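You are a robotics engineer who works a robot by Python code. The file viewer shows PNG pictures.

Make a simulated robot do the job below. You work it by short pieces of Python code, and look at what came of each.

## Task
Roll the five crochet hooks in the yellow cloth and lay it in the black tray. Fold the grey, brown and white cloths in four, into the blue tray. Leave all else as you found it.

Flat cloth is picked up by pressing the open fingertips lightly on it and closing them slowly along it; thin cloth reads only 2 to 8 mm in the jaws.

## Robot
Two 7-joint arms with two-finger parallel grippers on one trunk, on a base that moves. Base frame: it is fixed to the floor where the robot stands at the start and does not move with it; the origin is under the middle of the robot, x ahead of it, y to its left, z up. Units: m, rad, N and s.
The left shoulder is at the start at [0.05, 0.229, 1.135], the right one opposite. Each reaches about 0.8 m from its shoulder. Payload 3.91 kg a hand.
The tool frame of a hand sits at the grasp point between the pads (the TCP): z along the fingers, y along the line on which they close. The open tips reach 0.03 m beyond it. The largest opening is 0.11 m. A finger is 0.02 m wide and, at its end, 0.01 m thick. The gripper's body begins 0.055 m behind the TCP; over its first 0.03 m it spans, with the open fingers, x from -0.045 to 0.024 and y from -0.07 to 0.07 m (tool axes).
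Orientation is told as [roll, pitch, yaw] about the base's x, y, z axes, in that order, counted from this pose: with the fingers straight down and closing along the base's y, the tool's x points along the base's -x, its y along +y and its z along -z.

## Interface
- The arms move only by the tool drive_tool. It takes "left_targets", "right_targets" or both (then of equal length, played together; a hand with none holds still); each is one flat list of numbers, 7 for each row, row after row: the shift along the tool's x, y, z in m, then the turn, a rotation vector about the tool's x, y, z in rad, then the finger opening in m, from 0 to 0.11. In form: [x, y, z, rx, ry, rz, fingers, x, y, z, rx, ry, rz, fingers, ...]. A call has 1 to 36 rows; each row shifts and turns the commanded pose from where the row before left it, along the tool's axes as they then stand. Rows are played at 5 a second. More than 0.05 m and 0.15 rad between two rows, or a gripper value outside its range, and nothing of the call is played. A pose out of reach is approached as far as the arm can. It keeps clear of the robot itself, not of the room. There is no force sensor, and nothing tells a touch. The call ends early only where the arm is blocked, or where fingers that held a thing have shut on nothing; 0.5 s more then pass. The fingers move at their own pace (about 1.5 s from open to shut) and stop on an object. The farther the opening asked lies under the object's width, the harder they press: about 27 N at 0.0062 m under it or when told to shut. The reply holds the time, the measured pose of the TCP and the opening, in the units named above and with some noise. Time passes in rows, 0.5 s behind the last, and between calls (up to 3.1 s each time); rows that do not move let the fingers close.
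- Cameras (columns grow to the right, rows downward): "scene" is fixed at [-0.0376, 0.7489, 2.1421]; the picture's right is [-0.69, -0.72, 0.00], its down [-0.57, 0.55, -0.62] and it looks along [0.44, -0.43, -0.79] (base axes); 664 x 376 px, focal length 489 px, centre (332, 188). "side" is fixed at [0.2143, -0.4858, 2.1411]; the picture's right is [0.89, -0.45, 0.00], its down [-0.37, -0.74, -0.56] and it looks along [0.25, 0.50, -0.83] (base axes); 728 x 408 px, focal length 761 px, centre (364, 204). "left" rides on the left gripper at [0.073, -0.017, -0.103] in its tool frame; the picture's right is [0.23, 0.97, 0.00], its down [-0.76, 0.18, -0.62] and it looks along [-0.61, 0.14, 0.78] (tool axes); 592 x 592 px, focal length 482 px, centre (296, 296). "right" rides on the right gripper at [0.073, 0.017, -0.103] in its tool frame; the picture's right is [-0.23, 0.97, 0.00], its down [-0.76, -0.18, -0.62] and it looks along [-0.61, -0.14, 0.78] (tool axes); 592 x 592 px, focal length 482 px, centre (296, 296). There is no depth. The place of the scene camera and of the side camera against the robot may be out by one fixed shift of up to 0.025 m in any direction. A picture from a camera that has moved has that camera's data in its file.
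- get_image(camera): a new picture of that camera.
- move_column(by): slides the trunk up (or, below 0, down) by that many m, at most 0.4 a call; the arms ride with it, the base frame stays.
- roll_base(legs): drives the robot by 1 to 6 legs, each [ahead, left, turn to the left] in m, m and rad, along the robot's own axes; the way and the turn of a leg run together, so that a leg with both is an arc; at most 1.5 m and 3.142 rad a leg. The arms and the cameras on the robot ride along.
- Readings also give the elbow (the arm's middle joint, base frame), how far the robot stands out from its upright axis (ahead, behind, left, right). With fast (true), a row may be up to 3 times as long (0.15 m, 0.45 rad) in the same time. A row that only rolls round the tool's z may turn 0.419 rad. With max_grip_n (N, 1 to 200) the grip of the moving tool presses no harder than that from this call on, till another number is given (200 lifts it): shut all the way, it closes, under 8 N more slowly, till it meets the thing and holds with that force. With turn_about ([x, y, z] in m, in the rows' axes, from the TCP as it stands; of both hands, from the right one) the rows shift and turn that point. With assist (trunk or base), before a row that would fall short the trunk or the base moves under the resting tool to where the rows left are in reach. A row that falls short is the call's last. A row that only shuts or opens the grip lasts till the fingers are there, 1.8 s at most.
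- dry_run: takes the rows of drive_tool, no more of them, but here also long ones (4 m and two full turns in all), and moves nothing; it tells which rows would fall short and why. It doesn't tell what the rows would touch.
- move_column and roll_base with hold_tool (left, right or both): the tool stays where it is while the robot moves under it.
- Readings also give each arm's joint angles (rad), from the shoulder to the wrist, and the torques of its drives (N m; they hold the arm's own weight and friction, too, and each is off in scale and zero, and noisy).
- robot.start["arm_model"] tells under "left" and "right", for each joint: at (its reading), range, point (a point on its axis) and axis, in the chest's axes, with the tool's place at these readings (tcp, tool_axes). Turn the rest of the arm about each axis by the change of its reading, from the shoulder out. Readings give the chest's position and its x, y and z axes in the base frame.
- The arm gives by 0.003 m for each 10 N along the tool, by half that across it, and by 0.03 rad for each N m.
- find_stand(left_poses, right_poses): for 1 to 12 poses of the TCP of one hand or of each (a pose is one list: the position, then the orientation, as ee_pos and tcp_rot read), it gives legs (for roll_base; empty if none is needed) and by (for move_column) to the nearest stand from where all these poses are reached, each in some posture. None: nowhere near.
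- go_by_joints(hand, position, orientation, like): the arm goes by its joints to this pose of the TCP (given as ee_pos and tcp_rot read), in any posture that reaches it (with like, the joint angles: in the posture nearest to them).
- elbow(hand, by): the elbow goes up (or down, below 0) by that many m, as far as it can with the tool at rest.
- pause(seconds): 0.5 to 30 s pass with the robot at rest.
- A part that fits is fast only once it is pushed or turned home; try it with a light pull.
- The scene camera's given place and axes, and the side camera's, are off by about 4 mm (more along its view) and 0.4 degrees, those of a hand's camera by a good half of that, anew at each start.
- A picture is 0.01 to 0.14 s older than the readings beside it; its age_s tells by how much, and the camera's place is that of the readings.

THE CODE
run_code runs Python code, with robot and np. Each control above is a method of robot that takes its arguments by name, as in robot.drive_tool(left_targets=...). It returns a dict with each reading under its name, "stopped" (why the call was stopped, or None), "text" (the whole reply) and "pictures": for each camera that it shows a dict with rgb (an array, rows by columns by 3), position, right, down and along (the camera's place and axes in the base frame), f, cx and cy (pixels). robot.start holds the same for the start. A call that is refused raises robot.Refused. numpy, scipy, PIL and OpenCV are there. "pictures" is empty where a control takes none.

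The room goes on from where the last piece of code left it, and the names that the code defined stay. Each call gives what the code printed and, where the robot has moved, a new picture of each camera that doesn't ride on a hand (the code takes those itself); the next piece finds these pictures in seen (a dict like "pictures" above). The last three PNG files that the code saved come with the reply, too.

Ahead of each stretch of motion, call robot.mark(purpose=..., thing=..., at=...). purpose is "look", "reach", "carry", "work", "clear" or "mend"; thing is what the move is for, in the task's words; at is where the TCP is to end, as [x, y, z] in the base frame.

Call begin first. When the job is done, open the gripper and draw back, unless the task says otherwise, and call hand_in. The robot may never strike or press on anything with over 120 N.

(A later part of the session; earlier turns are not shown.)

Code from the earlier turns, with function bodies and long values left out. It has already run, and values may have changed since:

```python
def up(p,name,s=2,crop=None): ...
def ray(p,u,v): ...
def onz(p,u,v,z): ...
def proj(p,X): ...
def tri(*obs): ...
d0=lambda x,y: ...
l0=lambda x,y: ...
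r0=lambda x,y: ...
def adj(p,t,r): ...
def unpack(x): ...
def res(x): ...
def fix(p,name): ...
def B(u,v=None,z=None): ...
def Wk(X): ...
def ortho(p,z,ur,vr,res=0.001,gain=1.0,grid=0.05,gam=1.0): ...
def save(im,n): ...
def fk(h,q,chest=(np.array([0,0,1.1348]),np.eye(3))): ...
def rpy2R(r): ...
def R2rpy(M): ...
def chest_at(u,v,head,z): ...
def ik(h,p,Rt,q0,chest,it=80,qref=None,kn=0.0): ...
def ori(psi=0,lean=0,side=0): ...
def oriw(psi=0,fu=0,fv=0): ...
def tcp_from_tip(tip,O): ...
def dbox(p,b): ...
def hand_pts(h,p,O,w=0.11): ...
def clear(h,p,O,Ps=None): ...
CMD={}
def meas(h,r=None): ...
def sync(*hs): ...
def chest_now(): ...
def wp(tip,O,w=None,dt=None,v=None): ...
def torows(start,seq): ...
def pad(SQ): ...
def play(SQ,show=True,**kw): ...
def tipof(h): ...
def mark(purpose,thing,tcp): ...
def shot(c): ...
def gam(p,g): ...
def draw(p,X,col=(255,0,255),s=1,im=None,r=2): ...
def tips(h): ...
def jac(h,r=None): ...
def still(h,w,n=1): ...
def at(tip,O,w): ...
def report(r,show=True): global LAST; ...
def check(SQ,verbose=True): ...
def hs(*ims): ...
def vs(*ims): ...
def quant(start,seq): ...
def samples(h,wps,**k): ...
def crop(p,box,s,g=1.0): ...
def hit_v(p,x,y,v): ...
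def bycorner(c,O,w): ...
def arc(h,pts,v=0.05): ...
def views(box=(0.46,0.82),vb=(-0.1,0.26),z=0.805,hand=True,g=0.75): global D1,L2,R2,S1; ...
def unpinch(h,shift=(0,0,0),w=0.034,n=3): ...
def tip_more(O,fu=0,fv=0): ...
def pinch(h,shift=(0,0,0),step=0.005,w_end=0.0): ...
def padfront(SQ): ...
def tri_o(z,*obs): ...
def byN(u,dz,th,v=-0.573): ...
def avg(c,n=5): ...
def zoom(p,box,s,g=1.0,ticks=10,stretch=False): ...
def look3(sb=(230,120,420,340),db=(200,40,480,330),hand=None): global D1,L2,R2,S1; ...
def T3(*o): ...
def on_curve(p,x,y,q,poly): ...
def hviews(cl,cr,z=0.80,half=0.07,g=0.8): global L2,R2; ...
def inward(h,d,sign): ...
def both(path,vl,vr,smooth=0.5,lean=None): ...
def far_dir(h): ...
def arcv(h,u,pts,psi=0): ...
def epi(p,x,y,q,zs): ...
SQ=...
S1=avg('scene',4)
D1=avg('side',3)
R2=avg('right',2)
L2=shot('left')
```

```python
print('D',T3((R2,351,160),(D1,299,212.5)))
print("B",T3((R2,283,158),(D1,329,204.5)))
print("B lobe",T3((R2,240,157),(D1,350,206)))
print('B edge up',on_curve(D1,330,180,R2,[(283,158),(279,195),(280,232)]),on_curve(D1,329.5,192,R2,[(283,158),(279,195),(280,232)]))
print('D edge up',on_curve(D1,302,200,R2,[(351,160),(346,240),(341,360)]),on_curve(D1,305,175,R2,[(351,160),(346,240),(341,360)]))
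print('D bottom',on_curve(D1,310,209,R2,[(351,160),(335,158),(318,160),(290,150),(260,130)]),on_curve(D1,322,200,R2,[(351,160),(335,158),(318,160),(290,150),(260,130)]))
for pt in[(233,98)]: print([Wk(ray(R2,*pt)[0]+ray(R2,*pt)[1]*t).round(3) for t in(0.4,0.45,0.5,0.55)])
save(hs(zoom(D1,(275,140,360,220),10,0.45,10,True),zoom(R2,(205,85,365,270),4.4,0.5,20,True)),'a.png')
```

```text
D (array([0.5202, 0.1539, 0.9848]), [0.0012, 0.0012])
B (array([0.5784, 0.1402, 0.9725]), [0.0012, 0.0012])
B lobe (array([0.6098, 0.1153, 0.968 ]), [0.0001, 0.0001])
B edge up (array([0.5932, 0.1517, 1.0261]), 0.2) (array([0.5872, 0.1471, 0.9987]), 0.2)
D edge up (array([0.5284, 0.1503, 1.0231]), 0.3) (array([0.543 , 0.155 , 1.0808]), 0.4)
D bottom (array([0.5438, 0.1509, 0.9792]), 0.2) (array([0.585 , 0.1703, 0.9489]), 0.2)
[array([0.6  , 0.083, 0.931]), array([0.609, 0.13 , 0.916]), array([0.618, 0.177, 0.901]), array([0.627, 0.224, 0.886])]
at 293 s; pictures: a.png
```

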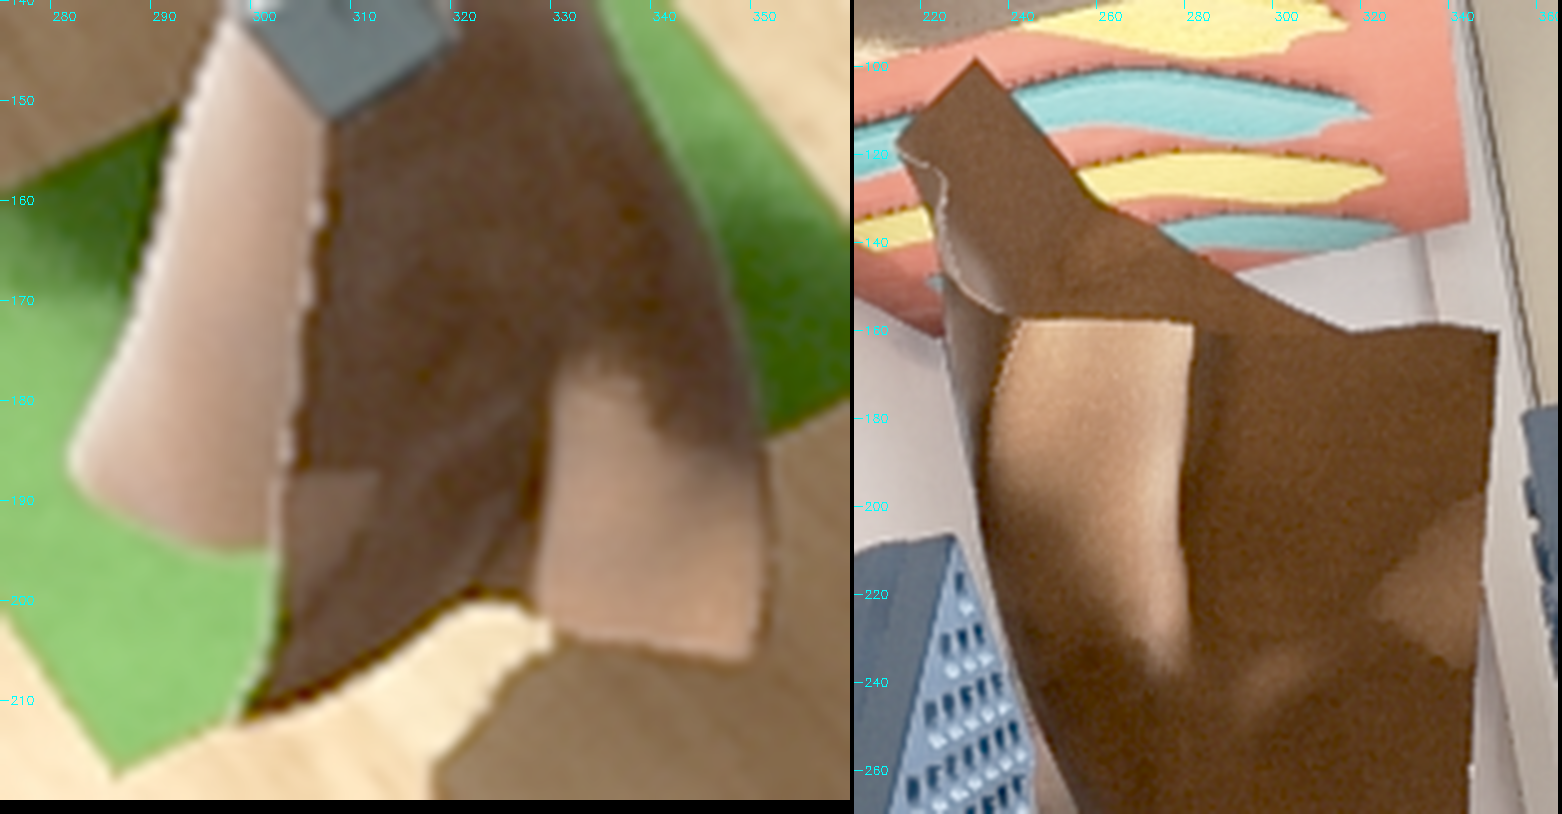

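```python
SQ={'left':samples('left',[wp((0.565,0.19,1.205),oriw(62,2,-38),dt=2.2)],smooth=0.6)}
if check(SQ):
    mark('work','brown cloth (let it hang open)',SQ['left'][-1][0]);play(SQ)
```

```text
left 14 rows; step [0.004 0.099] ikerr 0.0002 clear ('wood', 0.113, 13) q [ 2.16  0.9  -1.55  1.71  2.39 -1.42  2.05]
hands apart (0.285, 0) | every row is in reach
t 295.9 stopped: None | chest [0.154 0.071 1.135]
  left tip [0.5656 0.1897 1.2043] err [ 0.6 -0.2 -0.7] rot 0.003 w 0.0018 elbow [0.38 0.53 1.25] q [ 2.16  0.9  -1.56  1.71  2.39 -1.41  2.04] tq [10.75, -2.48, 5.62, -2.67] ('wood', 0.113)
  right tip [ 0.5443 -0.1406  1.0409] err [-0.7 -0.6  0.9] rot 0.002 w 0.0387 elbow [ 0.27 -0.46  1.14] q [ 1.67  1.4  -1.61  1.93  2.54 -1.16 -1.23] tq [7.79, -1.8, 7.05, -1.28] ('shelf', 0.041)
at 296 s; pictures: scene, side
```

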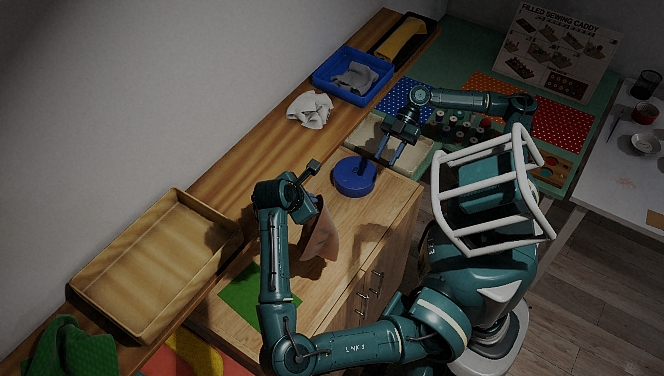

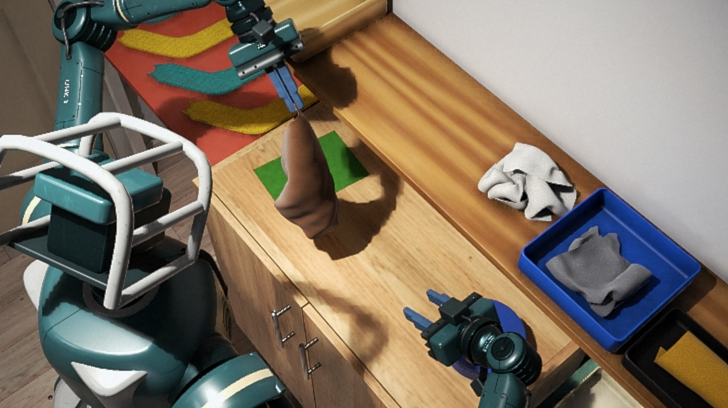

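```python
S1=avg('scene',4);D1=avg('side',3);R2=avg('right',2);L2=shot('left')
save(hs(zoom(S1,(275,180,375,285),8,0.5,10,True),zoom(D1,(250,90,380,270),4.7,0.6,10,True)),'a.png')
save(hs(gam(L2,0.7)['rgb'],zoom(R2,(200,20,440,370),2.4,0.6,20)),'b.png')
```

```text
at 296 s; pictures: a.png, b.png
```

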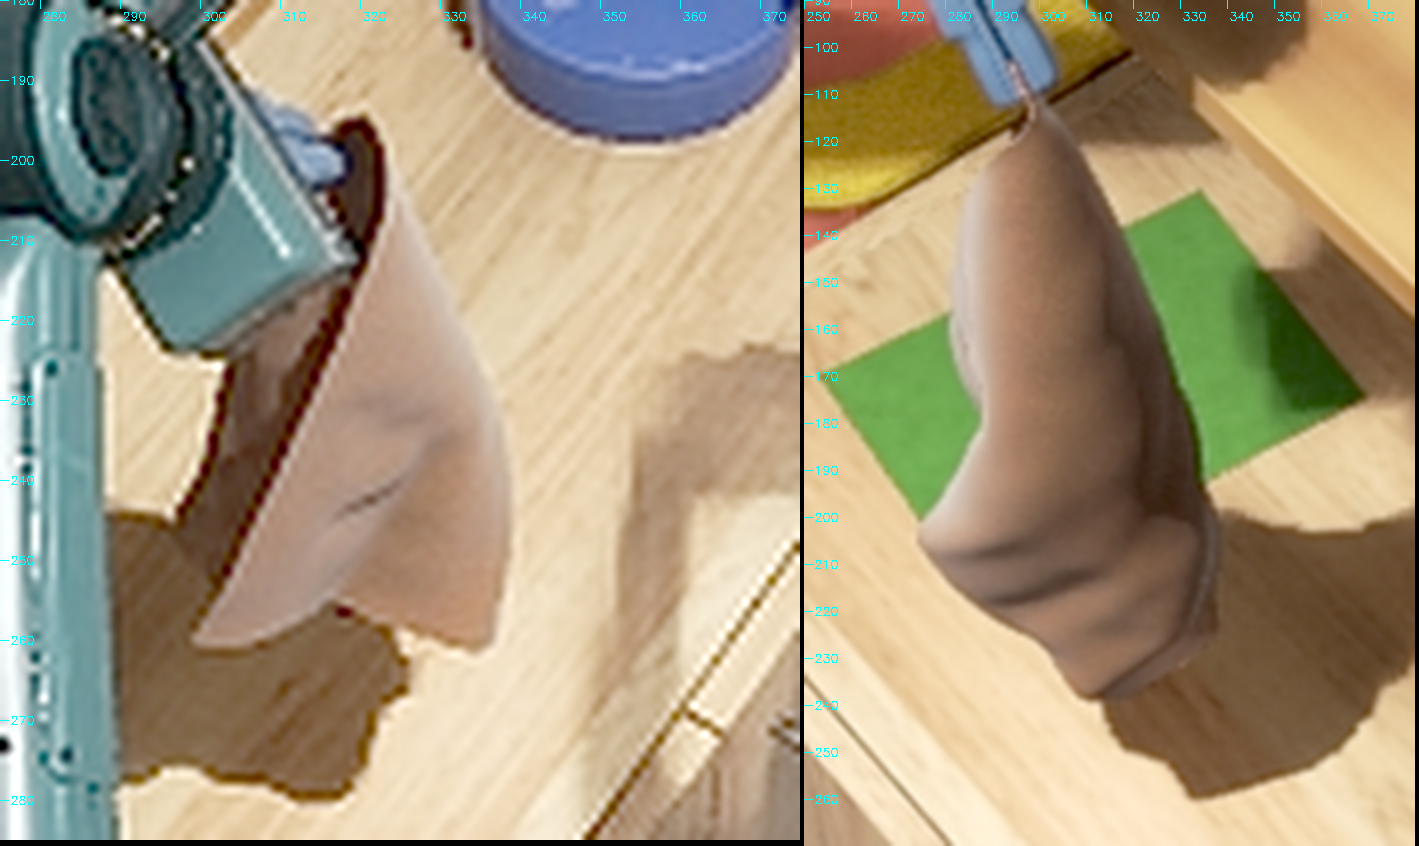

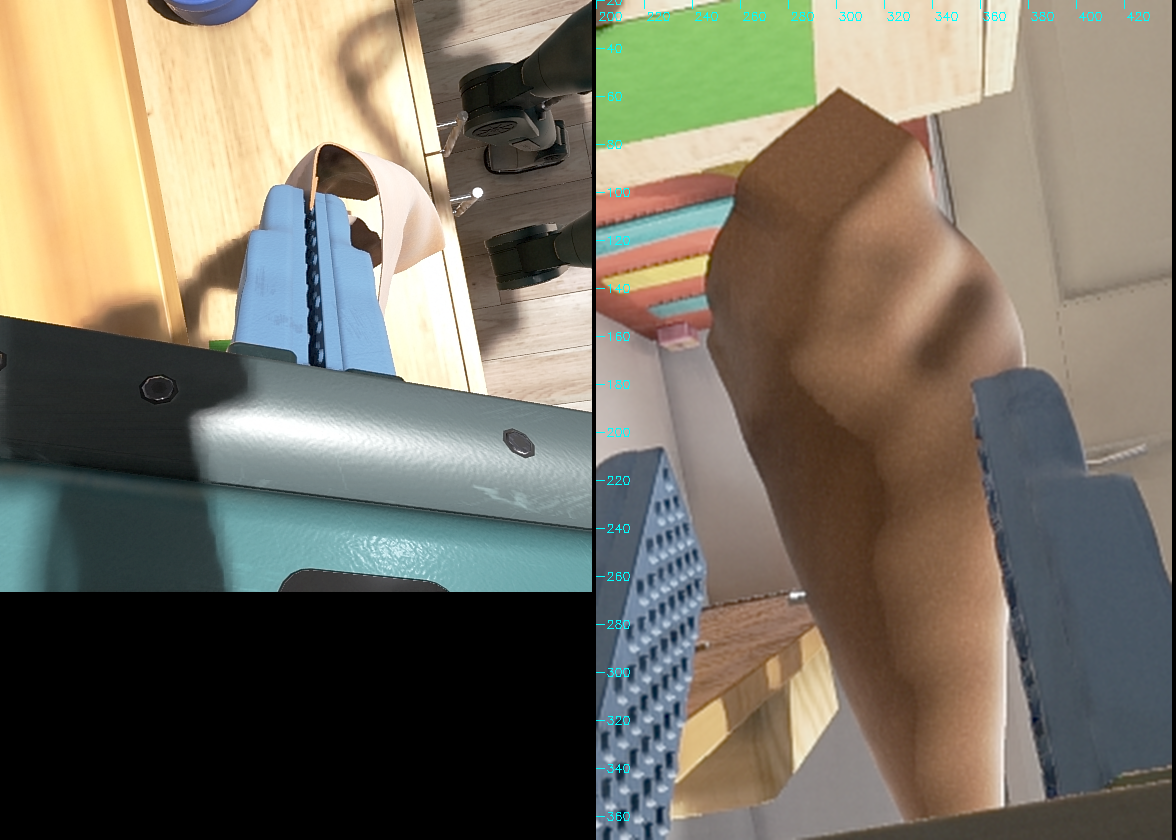

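```python
for psi in(95,88,80):
    SQ={'left':samples('left',[wp((0.585,0.18,1.205),oriw((62+psi)/2,24,-22),dt=1.0),wp((0.598,0.165,1.205),oriw(psi,32,0),dt=1.1)],smooth=0.6)}
    print(psi,check(SQ))
```

```text
left 14 rows; step [0.005 0.091] ikerr 0.0001 clear ('wood', 0.114, 0) q [ 2.5   0.54 -1.8   1.84  1.87 -1.46  2.91]
hands apart (0.323, 13) | every row is in reach
95 True
left 14 rows; step [0.005 0.088] ikerr 0.0001 clear ('wood', 0.114, 0) q [ 2.49  0.54 -1.78  1.84  1.86 -1.47  2.79]
hands apart (0.318, 13) | every row is in reach
88 True
left 14 rows; step [0.005 0.086] ikerr 0.0001 clear ('wood', 0.114, 0) q [ 2.48  0.54 -1.76  1.84  1.86 -1.49  2.65]
hands apart (0.314, 13) | every row is in reach
80 True
at 296 s; pictures: scene, side
```

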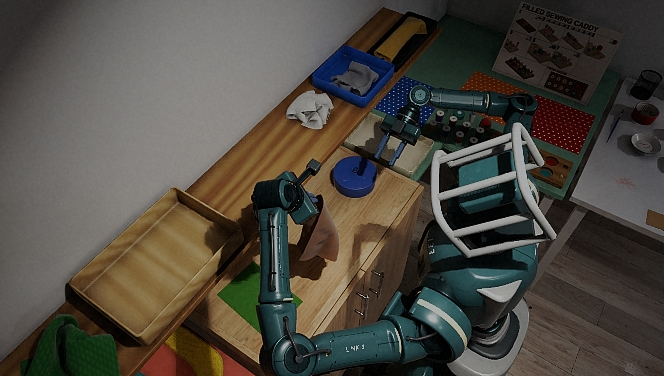

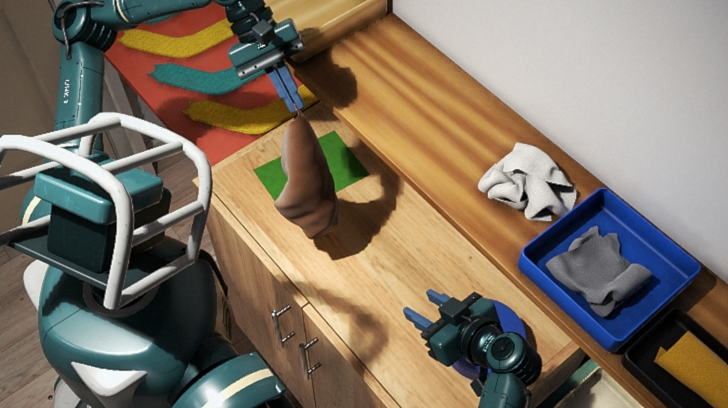

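```python
SQ={'left':samples('left',[wp((0.58,0.18,1.205),oriw(78,24,-22),dt=1.0),wp((0.592,0.165,1.205),oriw(93,31,3),dt=1.1)],smooth=0.6)}
if check(SQ):
    mark('work','brown cloth (bring the next corner to the right hand)',SQ['left'][-1][0]);play(SQ)
S1=avg('scene',4);D1=avg('side',3);R2=avg('right',2);L2=shot('left')
save(hs(zoom(S1,(275,180,375,285),8,0.5,10,True),zoom(D1,(260,90,390,270),4.7,0.6,10,True)),'a.png')
save(hs(gam(L2,0.7)['rgb'],zoom(R2,(180,20,420,370),2.4,0.6,20)),'b.png')
```

```text
left 14 rows; step [0.005 0.09 ] ikerr 0.0001 clear ('wood', 0.114, 0) q [ 2.51  0.51 -1.8   1.83  1.89 -1.51  2.87]
hands apart (0.314, 13) | every row is in reach
t 299.1 stopped: None | chest [0.154 0.071 1.135]
  left tip [0.5928 0.165  1.204 ] err [ 0.7  0.  -1.1] rot 0.005 w 0.0018 elbow [0.37 0.43 1.36] q [ 2.51  0.51 -1.79  1.83  1.88 -1.51  2.88] tq [9.27, -0.21, 4.57, -4.56] ('shelf', 0.183)
  right tip [ 0.5444 -0.1406  1.0409] err [-0.6 -0.6  0.9] rot 0.002 w 0.0387 elbow [ 0.27 -0.46  1.14] q [ 1.67  1.4  -1.61  1.93  2.54 -1.16 -1.23] tq [7.71, -1.43, 6.67, -1.02] ('shelf', 0.041)
at 301 s; pictures: scene, side, a.png, b.png
```

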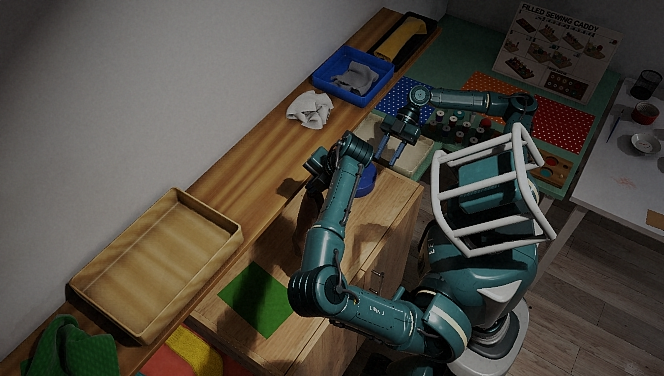

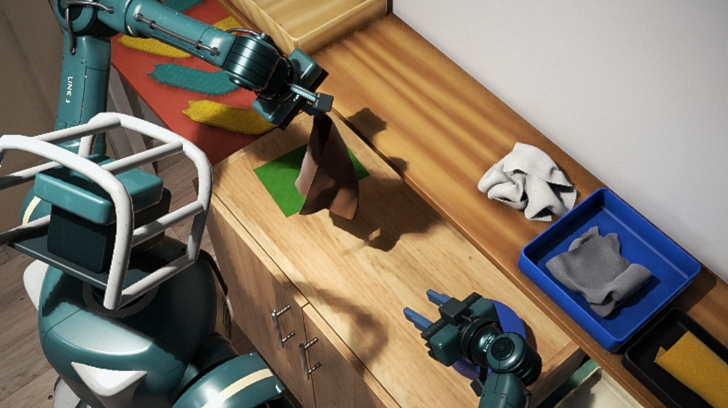

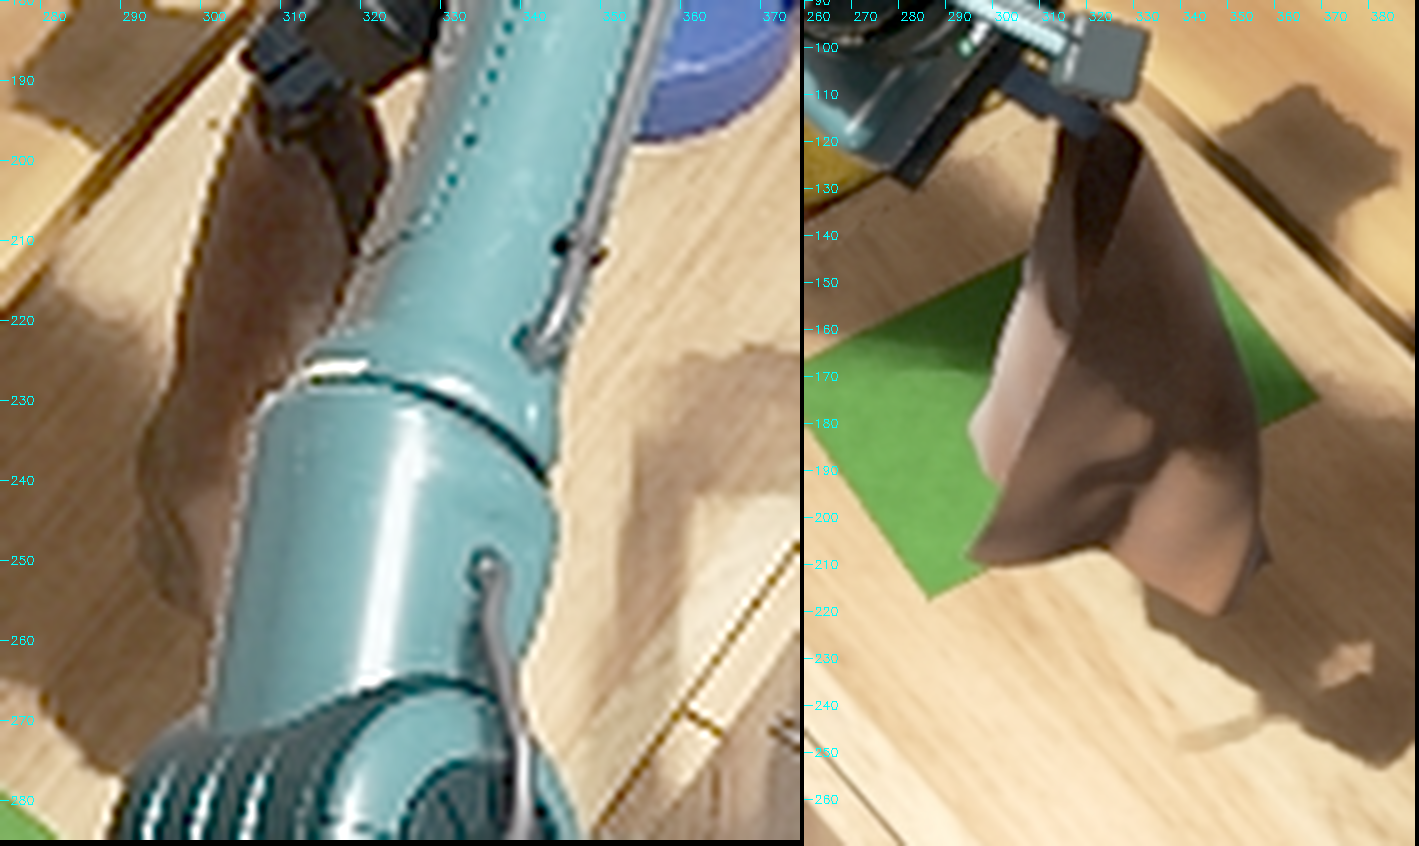

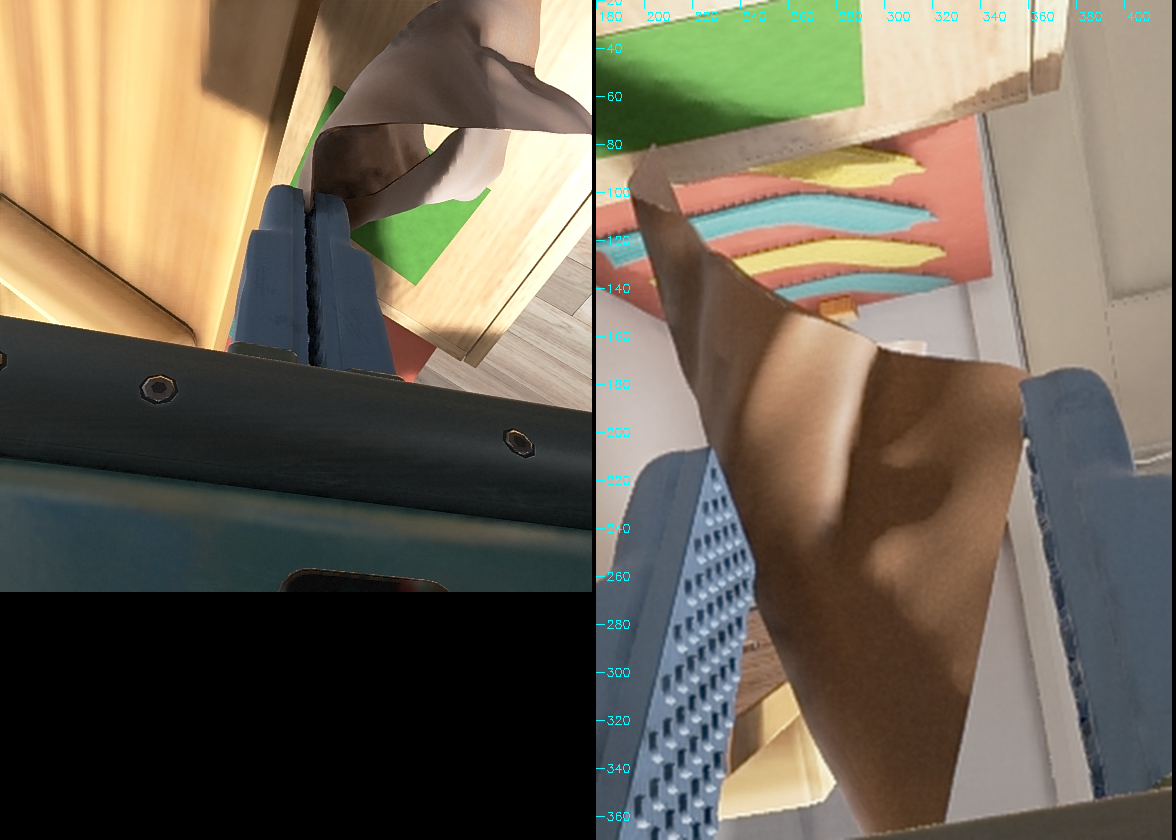

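```python
S1=avg('scene',4);D1=avg('side',4);R2=avg('right',2);L2=avg('left',2)
save(hs(zoom(D1,(285,150,365,225),10,0.45,10,True),zoom(R2,(260,140,400,300),4.7,0.5,20,True)),'a.png')
print('B',T3((R2,362,177),(D1,294,208.5)))
eR=[(363,177),(350,240),(338,300),(326,360)]
for d in[(298,200),(305,186),(313,170)]: print('up',on_curve(D1,*d,R2,eR),on_curve(D1,*d,L2,[(592,134),(540,131),(480,127),(430,124),(380,124),(340,127),(318,135)]))
bR=[(363,177),(345,172),(325,171),(297,164),(280,156),(260,146),(235,130)]
for d in[(300,210.5),(310,210),(324,206),(347,221)]: print('bottom',on_curve(D1,*d,R2,bR))
```

```text
B (array([0.5131, 0.1574, 1.0009]), [0.001, 0.001])
up (array([0.5216, 0.1526, 1.0268]), 0.4) (array([0.5186, 0.1477, 1.035 ]), 14.1)
up (array([0.536 , 0.1475, 1.0623]), 0.5) (array([0.527 , 0.1331, 1.0857]), 0.9)
up (array([0.5519, 0.1419, 1.1012]), 0.4) (array([0.5472, 0.1349, 1.1124]), 0.2)
bottom (array([0.5216, 0.1501, 0.9962]), 0.3)
bottom (array([0.5377, 0.1417, 0.9923]), 0.3)
bottom (array([0.5684, 0.1406, 0.9778]), 0.2)
bottom (array([0.5831, 0.0912, 0.9712]), 0.3)
at 301 s; pictures: a.png
```

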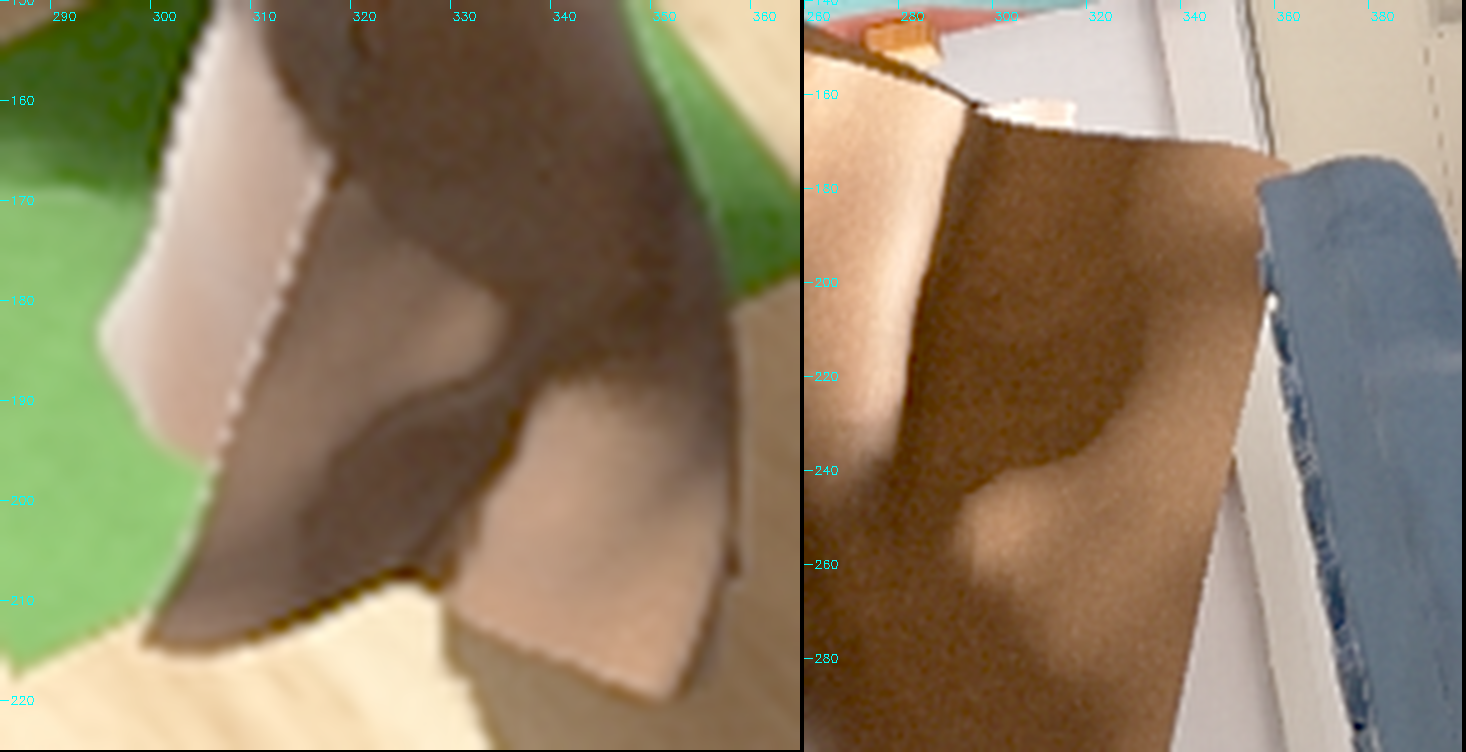

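```python
Da=D1;D1=avg('side',4);R2=avg('right',2);L2=avg('left',2)
save(hs(zoom(Da,(285,150,365,225),7,0.45,10,True),zoom(D1,(285,150,365,225),7,0.45,10,True),zoom(L2,(300,0,592,260),2,0.7,20)),'a.png')
print('B',T3((R2,366,176),(D1,299.5,214.5)),T3((R2,364,175),(D1,299.5,214.5)))
eR=[(365,176),(359,203),(349,237),(337,298),(326,360)]
for d in[(304,206),(307,194),(313,178),(318,166)]: print('up',on_curve(D1,*d,R2,eR))
bR=[(365,176),(355,172),(345,170),(325,169),(305,166),(297,163),(280,155),(260,146),(235,130)]
for d in[(305,215),(312,213),(320,209),(326,207)]: print('bottom',on_curve(D1,*d,R2,bR))
```

```text
B (array([0.5111, 0.1391, 1.0032]), [0.002, 0.002]) (array([0.5121, 0.1401, 1.0017]), [0.0015, 0.0015])
up (array([0.5215, 0.1346, 1.0283]), 0.2)
up (array([0.5328, 0.1386, 1.0507]), 0.0)
up (array([0.5472, 0.1369, 1.0874]), 0.2)
up (array([0.558 , 0.1349, 1.1144]), 0.4)
bottom (array([0.523 , 0.137 , 0.9952]), 0.1)
bottom (array([0.5368, 0.1346, 0.9915]), 0.1)
bottom (array([0.5559, 0.136 , 0.9849]), 0.2)
bottom (array([0.5706, 0.1377, 0.9758]), 0.2)
at 301 s; pictures: a.png
```

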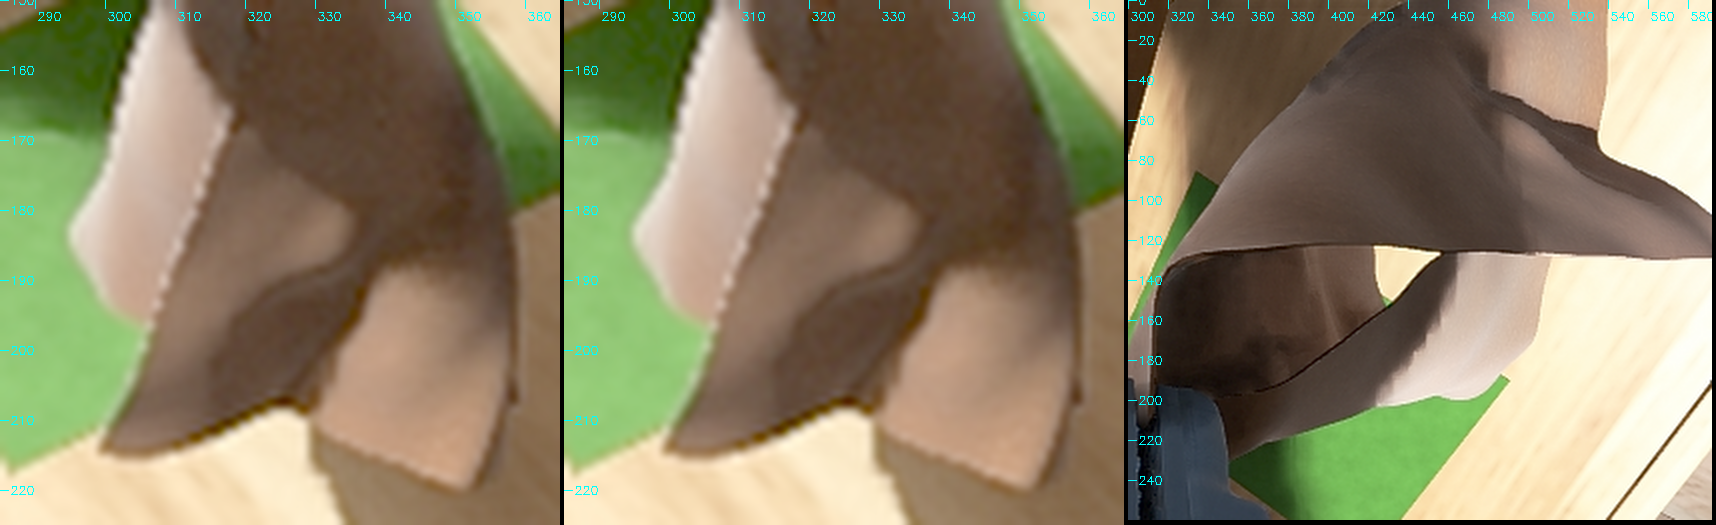

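```python
def oaz(az,lean,psi=None):
    return oriw(az if psi is None else psi,lean*np.cos(np.radians(az)),lean*np.sin(np.radians(az)))
for az,le,dv in((30,65,0.08),(35,62,0.08),(35,58,0.09)):
    OG=oaz(az,le)
    SQ={'left':samples('left',[wp((0.592,0.165+dv,1.205),oriw(98,31,6),dt=1.6)],smooth=0.8),
    'right':samples('right',[wp((0.53,0.02,1.03),oaz(70,60),0.04,dt=1.3),wp((0.49,0.09+dv,1.015),oaz(42,le),0.042,dt=1.4),wp((0.487,0.128+dv,1.012),OG,0.042,dt=0.6)])}
    print(az,le,dv,check(SQ))
```

```text
left 19 rows; step [0.01  0.011] ikerr 0.0002 clear ('wood', 0.148, 11) q [ 2.55  0.71 -1.84  1.91  1.84 -1.57  2.83]
right 19 rows; step [0.024 0.069] ikerr 0.0306 clear ('shelf', 0.041, 0) q [ 1.44 -0.06 -1.63  2.29  0.3  -1.82  1.63]
hands apart (0.164, 18) | right hand would fall short: row 11, 12, 13, 14, 15, 16, 17, 18 (row 11: joint 4 at its end (1 is at the shoulder); short by 0.023 m and 0.07 rad; the last pose is in reach with the trunk moved by -0.15 m; with assist the robot looks for a place from which the rows are in reach)
30 65 0.08 False
left 19 rows; step [0.01  0.011] ikerr 0.0002 clear ('wood', 0.148, 11) q [ 2.55  0.71 -1.84  1.91  1.84 -1.57  2.83]
right 19 rows; step [0.024 0.068] ikerr 0.0251 clear ('shelf', 0.041, 0) q [ 1.52  0.01 -1.62  2.31  0.42 -1.68  1.63]
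hands apart (0.158, 18) | right hand would fall short: row 11, 12, 13, 14, 15, 16, 17, 18 (row 11: joint 4 at its end (1 is at the shoulder); short by 0.02 m and 0.052 rad; the last pose is in reach with the trunk moved by -0.05 m; with assist the robot looks for a place from which the rows are in reach)
35 62 0.08 False
left 19 rows; step [0.011 0.011] ikerr 0.0001 clear ('wood', 0.145, 11) q [ 2.55  0.74 -1.85  1.92  1.83 -1.58  2.81]
right 19 rows; step [0.024 0.068] ikerr 0.0119 clear ('shelf', 0.041, 0) q [ 1.61 -0.03 -1.61  2.25  0.56 -1.62  1.67]
hands apart (0.15, 18) | right hand would fall short: row 12 (row 12: joint 4 at its end (1 is at the shoulder); short by 0.024 m and 0.07 rad; another posture of the arm reaches the last pose; with assist the robot looks for a place from which the rows are in reach)
35 58 0.09 False
at 301 s; pictures: scene, side
```

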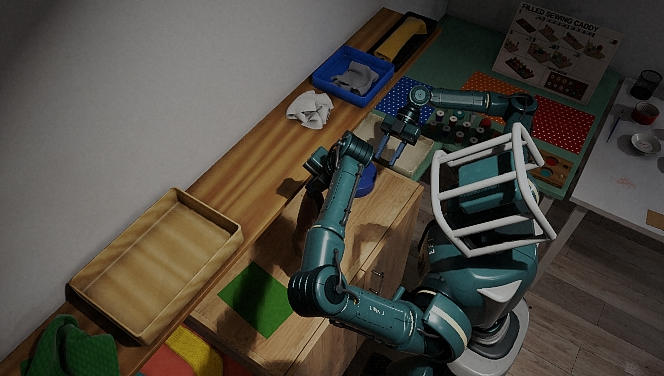

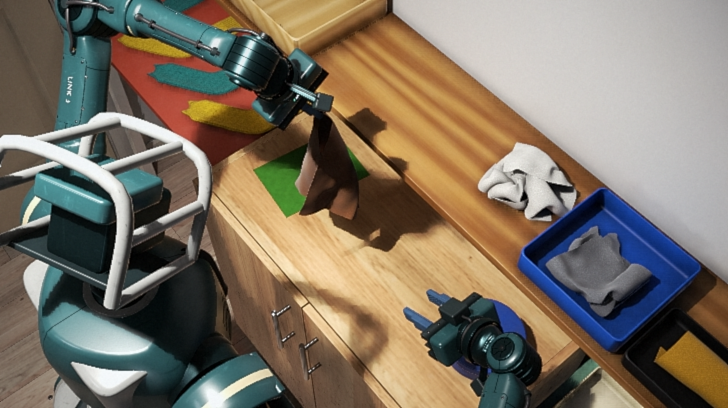

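```python
dv=0.09
OG=oaz(38,58)
SQ={'left':samples('left',[wp((0.592,0.165+dv,1.205),oriw(100,31,6),dt=1.6)],smooth=0.8),
    'right':samples('right',[wp((0.545,0.0,1.025),oaz(78,50),0.04,dt=1.2),wp((0.515,0.055+dv,1.015),oaz(55,47),0.043,dt=1.3),wp((0.488,0.118+dv,1.012),OG,0.043,dt=1.0)])}
if check(SQ):
    mark('reach','brown cloth (second corner)',SQ['right'][-1][0]);play(SQ)
```

```text
left 20 rows; step [0.011 0.015] ikerr 0.0001 clear ('wood', 0.145, 10) q [ 2.55  0.74 -1.85  1.92  1.84 -1.58  2.84]
right 20 rows; step [0.023 0.069] ikerr 0.0002 clear ('shelf', 0.04, 0) q [ 1.82  0.02 -1.73  2.3   0.63 -1.43  1.81]
hands apart (0.148, 15) | every row is in reach
t 305.2 stopped: None | chest [0.154 0.071 1.136]
  left tip [0.5926 0.2545 1.2049] err [ 0.5 -0.5 -0.2] rot 0.004 w 0.0018 elbow [0.34 0.49 1.33] q [ 2.55  0.74 -1.85  1.92  1.83 -1.57  2.85] tq [8.29, -2.01, 4.42, -4.22] ('wood', 0.145)
  right tip [0.4869 0.2075 1.0132] err [-1.1 -0.6  1.2] rot 0.004 w 0.0427 elbow [ 0.51 -0.15  1.2 ] q [ 1.79  0.03 -1.71  2.3   0.62 -1.46  1.79] tq [10.09, 0.2, 6.25, -1.82] ('shelf', 0.111)
at 305 s; pictures: scene, side
```

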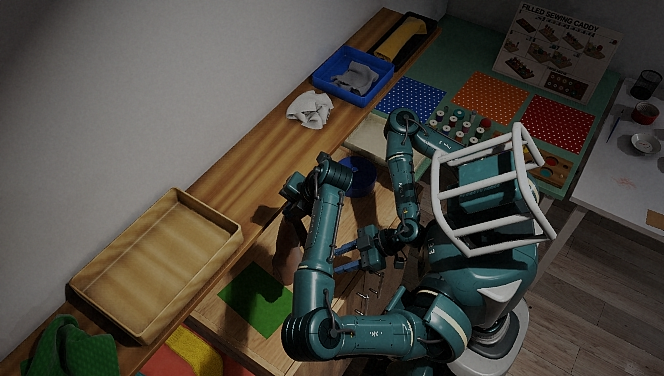

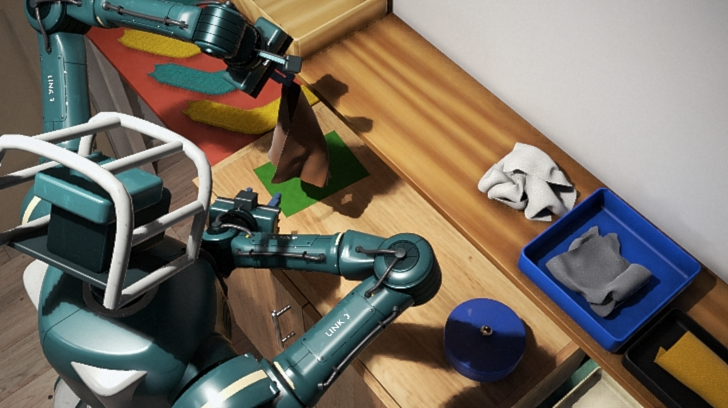

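```python
S1=avg('scene',4);D1=avg('side',3);R2=avg('right',2);L2=shot('left')
save(hs(zoom(S1,(260,200,360,305),8,0.5,10,True),zoom(D1,(230,60,360,240),4.7,0.6,10,True)),'a.png')
save(hs(gam(L2,0.7)['rgb'],gam(R2,0.6)['rgb']),'b.png')
```

```text
at 305 s; pictures: a.png, b.png
```

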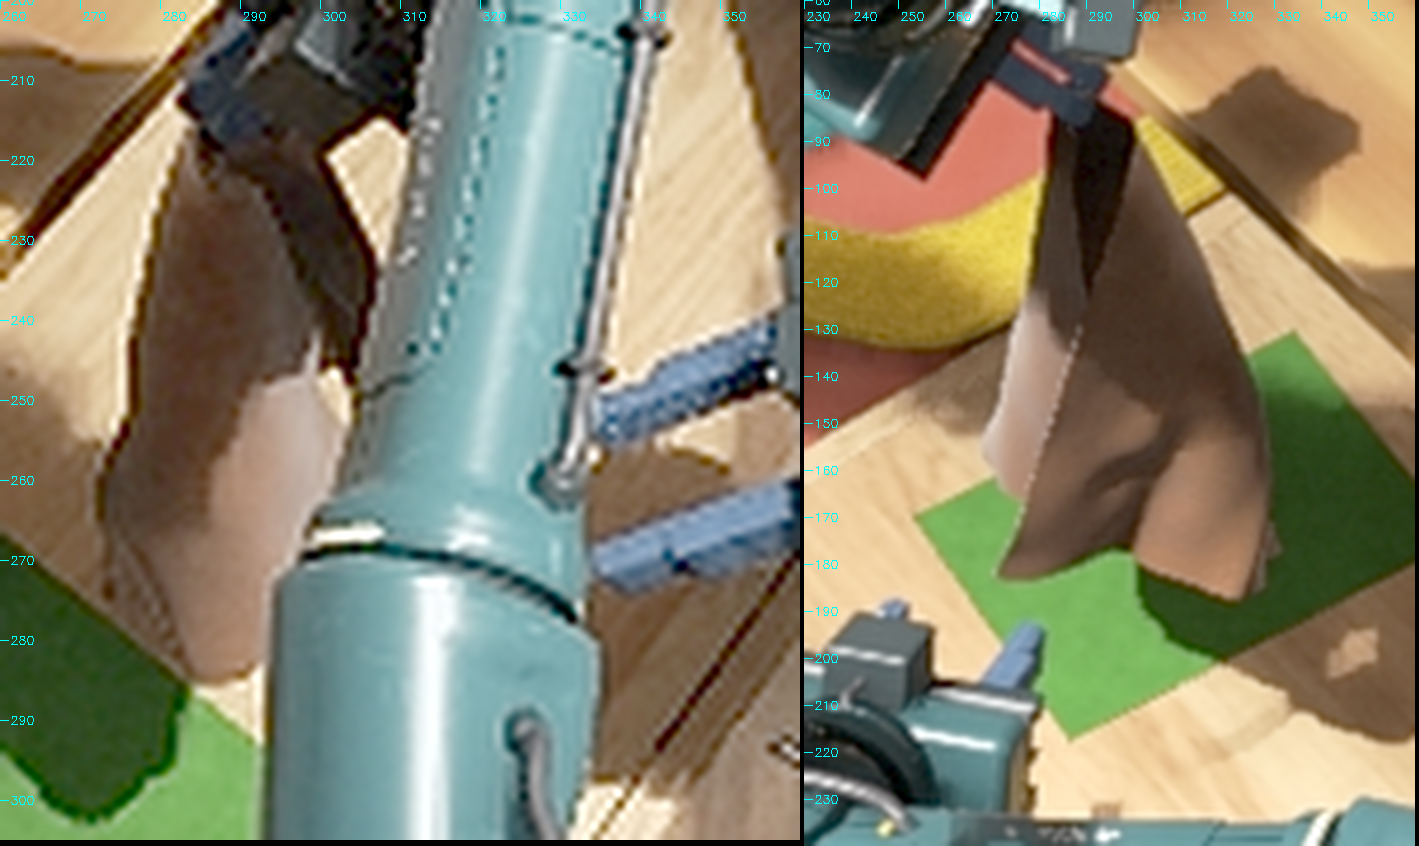

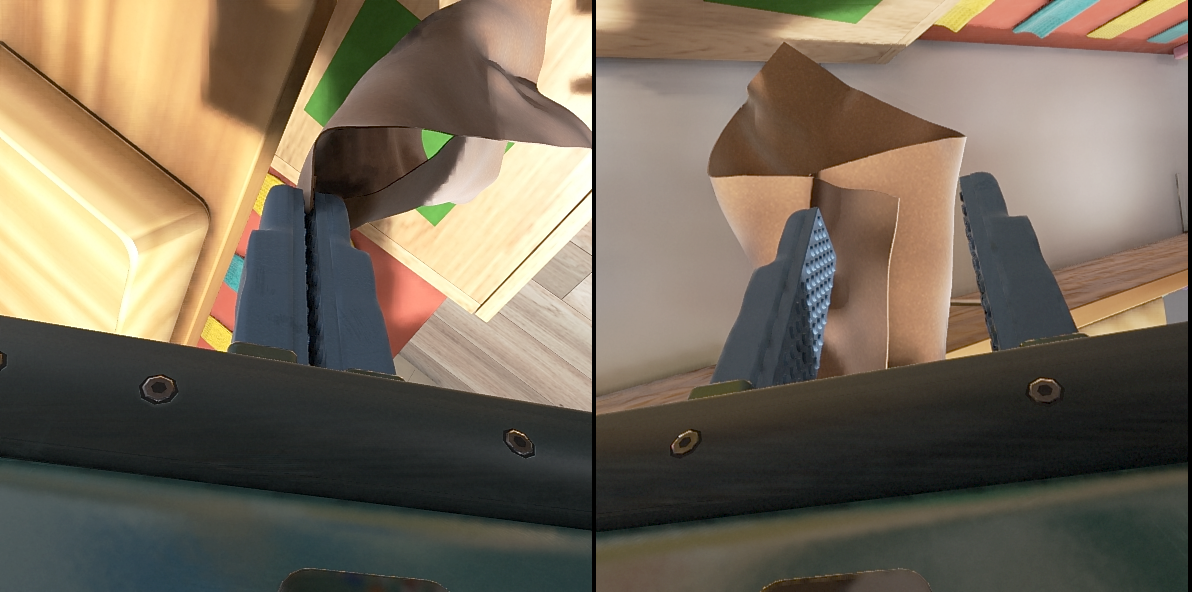

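```python
Bc,e=T3((R2,303,199),(D1,271,182.5));print(Bc,e)
print('bottom',[on_curve(D1,*d,R2,[(303,199),(285,198),(265,192),(240,184),(222,177)]) for d in[(278,183),(286,180),(294,177)]])
print('up',[on_curve(D1,*d,R2,[(303,199),(296,240),(292,290),(291,360)]) for d in[(276,173),(279,162)]])
print('Dlobe',on_curve(D1,268,154,R2,[(368,137),(355,230),(349,350)]),on_curve(S1,286,285,R2,[(368,137),(300,148),(222,174)]))
p,O=meas('right');print('corner in tool frame (from tip)',(O.T@(Bc-(p+0.03*O[:,2]))).round(4))
```

```text
[0.5142 0.2288 1.0053] [0.0002, 0.0002]
bottom [(array([0.5253, 0.2227, 1.0004]), 0.9), (array([0.5431, 0.2227, 0.9944]), 0.2), (array([0.5613, 0.2231, 0.9878]), 0.1)]
up [(array([0.5348, 0.2416, 1.0037]), 1.2), (array([0.5359, 0.2263, 1.0518]), 0.1)]
Dlobe (array([0.5351, 0.2612, 1.0413]), 0.6) (array([0.5708, 0.3198, 0.9685]), 5.2)
corner in tool frame (from tip) [-0.0116 -0.      0.0336]
at 305 s; pictures: none, as the robot has not moved
```

```python
OG=oaz(28,60)
SQ={'right':samples('right',[wp((0.539,0.2255,1.004),OG,0.036,dt=1.0)])}
if check(SQ):
    mark('reach','brown cloth (second corner)',SQ['right'][-1][0]);play(SQ)
    R2=shot('right');D1=avg('side',2)
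    save(hs(zoom(R2,(130,40,430,370),2.2,0.6,20),zoom(D1,(240,130,340,230),7,0.6,10,True)),'b.png')
```

```text
right 7 rows; step [0.011 0.036] ikerr 0.0002 clear ('shelf', 0.106, 4) q [ 1.76 -0.06 -1.75  2.1   0.59 -1.5   1.83]
hands apart (0.138, 6) | every row is in reach
t 306.9 stopped: None | chest [0.154 0.071 1.135]
  left tip [0.5926 0.2545 1.205 ] err [ 0.5 -0.5 -0.1] rot 0.004 w 0.0018 elbow [0.34 0.49 1.33] q [ 2.55  0.74 -1.85  1.92  1.83 -1.57  2.84] tq [8.23, -2.23, 4.5, -4.1] ('wood', 0.145)
  right tip [0.5382 0.225  1.0052] err [-0.8 -0.4  1.2] rot 0.003 w 0.0387 elbow [ 0.51 -0.12  1.19] q [ 1.76 -0.06 -1.75  2.1   0.6  -1.51  1.83] tq [9.82, 0.68, 6.34, -1.86] ('shelf', 0.106)
at 307 s; pictures: scene, side, b.png
```

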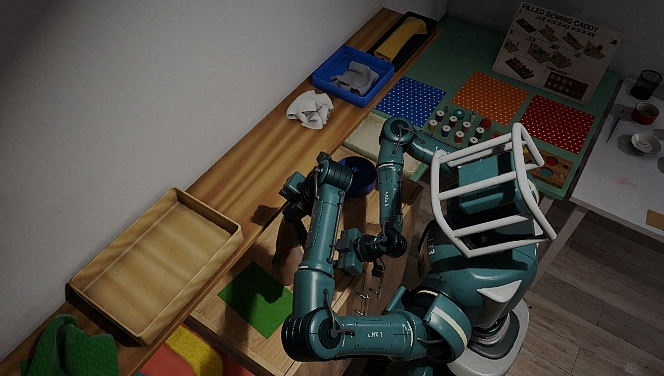

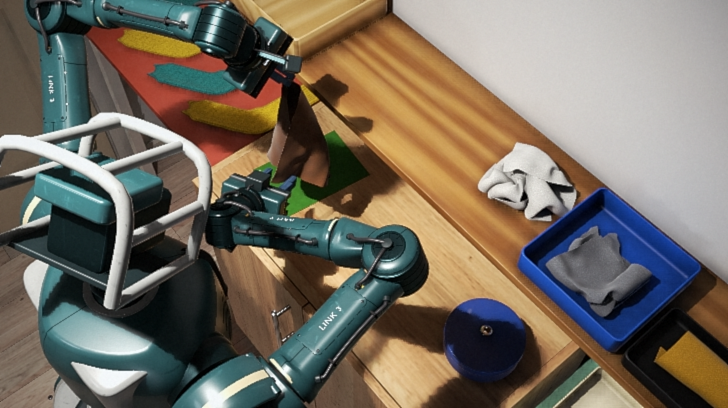

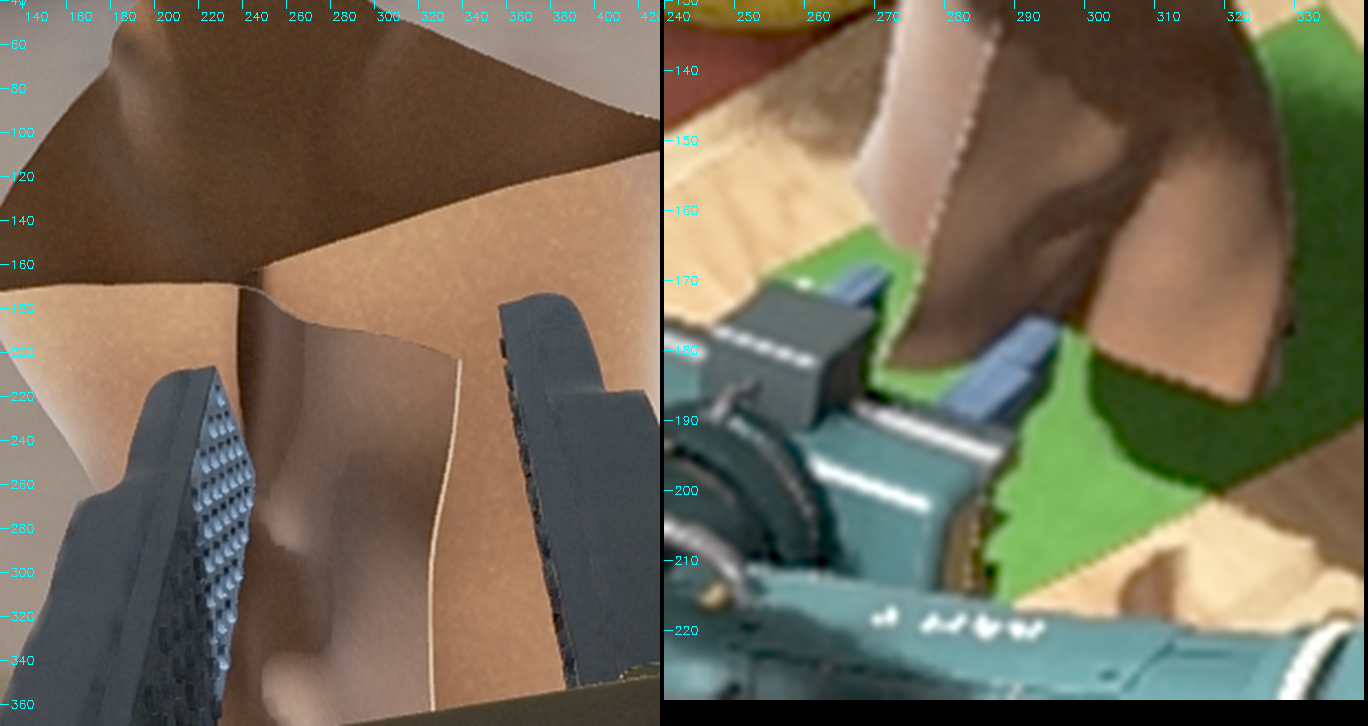

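```python
Bc,e=T3((R2,338,203),(D1,271.5,182));p,O=meas('right');c=O.T@(Bc-(p+0.03*O[:,2]));print(Bc,e,c.round(4))
O=CMD['right'][1]
sh=O[:,2]*np.clip(c[2]+0.02,0,0.008)+O[:,0]*np.clip(c[0]-0.006,-0.006,0.006)+O[:,1]*0.002
print(sh.round(4))
mark('reach','brown cloth (second corner)',CMD['right'][0]+sh)
play({'right':pinch('right',sh,step=0.008)})
R2=shot('right');D1=avg('side',2)
save(hs(zoom(R2,(130,40,430,370),2.2,0.6,20),zoom(D1,(240,130,340,230),7,0.6,10,True)),'b.png')
```

```text
[0.5159 0.2293 1.0046] [0.0, 0.0] [ 0.0093  0.0142 -0.0151]
[ 0.0014  0.003  -0.0054]
t 308.8 stopped: None | chest [0.154 0.071 1.135]
  left tip [0.5926 0.2546 1.2049] err [ 0.5 -0.4 -0.2] rot 0.004 w 0.0018 elbow [0.34 0.49 1.33] q [ 2.55  0.74 -1.85  1.92  1.83 -1.57  2.84] tq [8.52, -2.71, 4.43, -4.09] ('wood', 0.145)
  right tip [0.5397 0.2278 1.0002] err [-0.8 -0.6  1.6] rot 0.003 w 0.0018 elbow [ 0.51 -0.12  1.19] q [ 1.75 -0.07 -1.76  2.09  0.59 -1.5   1.83] tq [10.27, 0.27, 6.24, -1.44] ('shelf', 0.105)
at 309 s; pictures: scene, side, b.png
```

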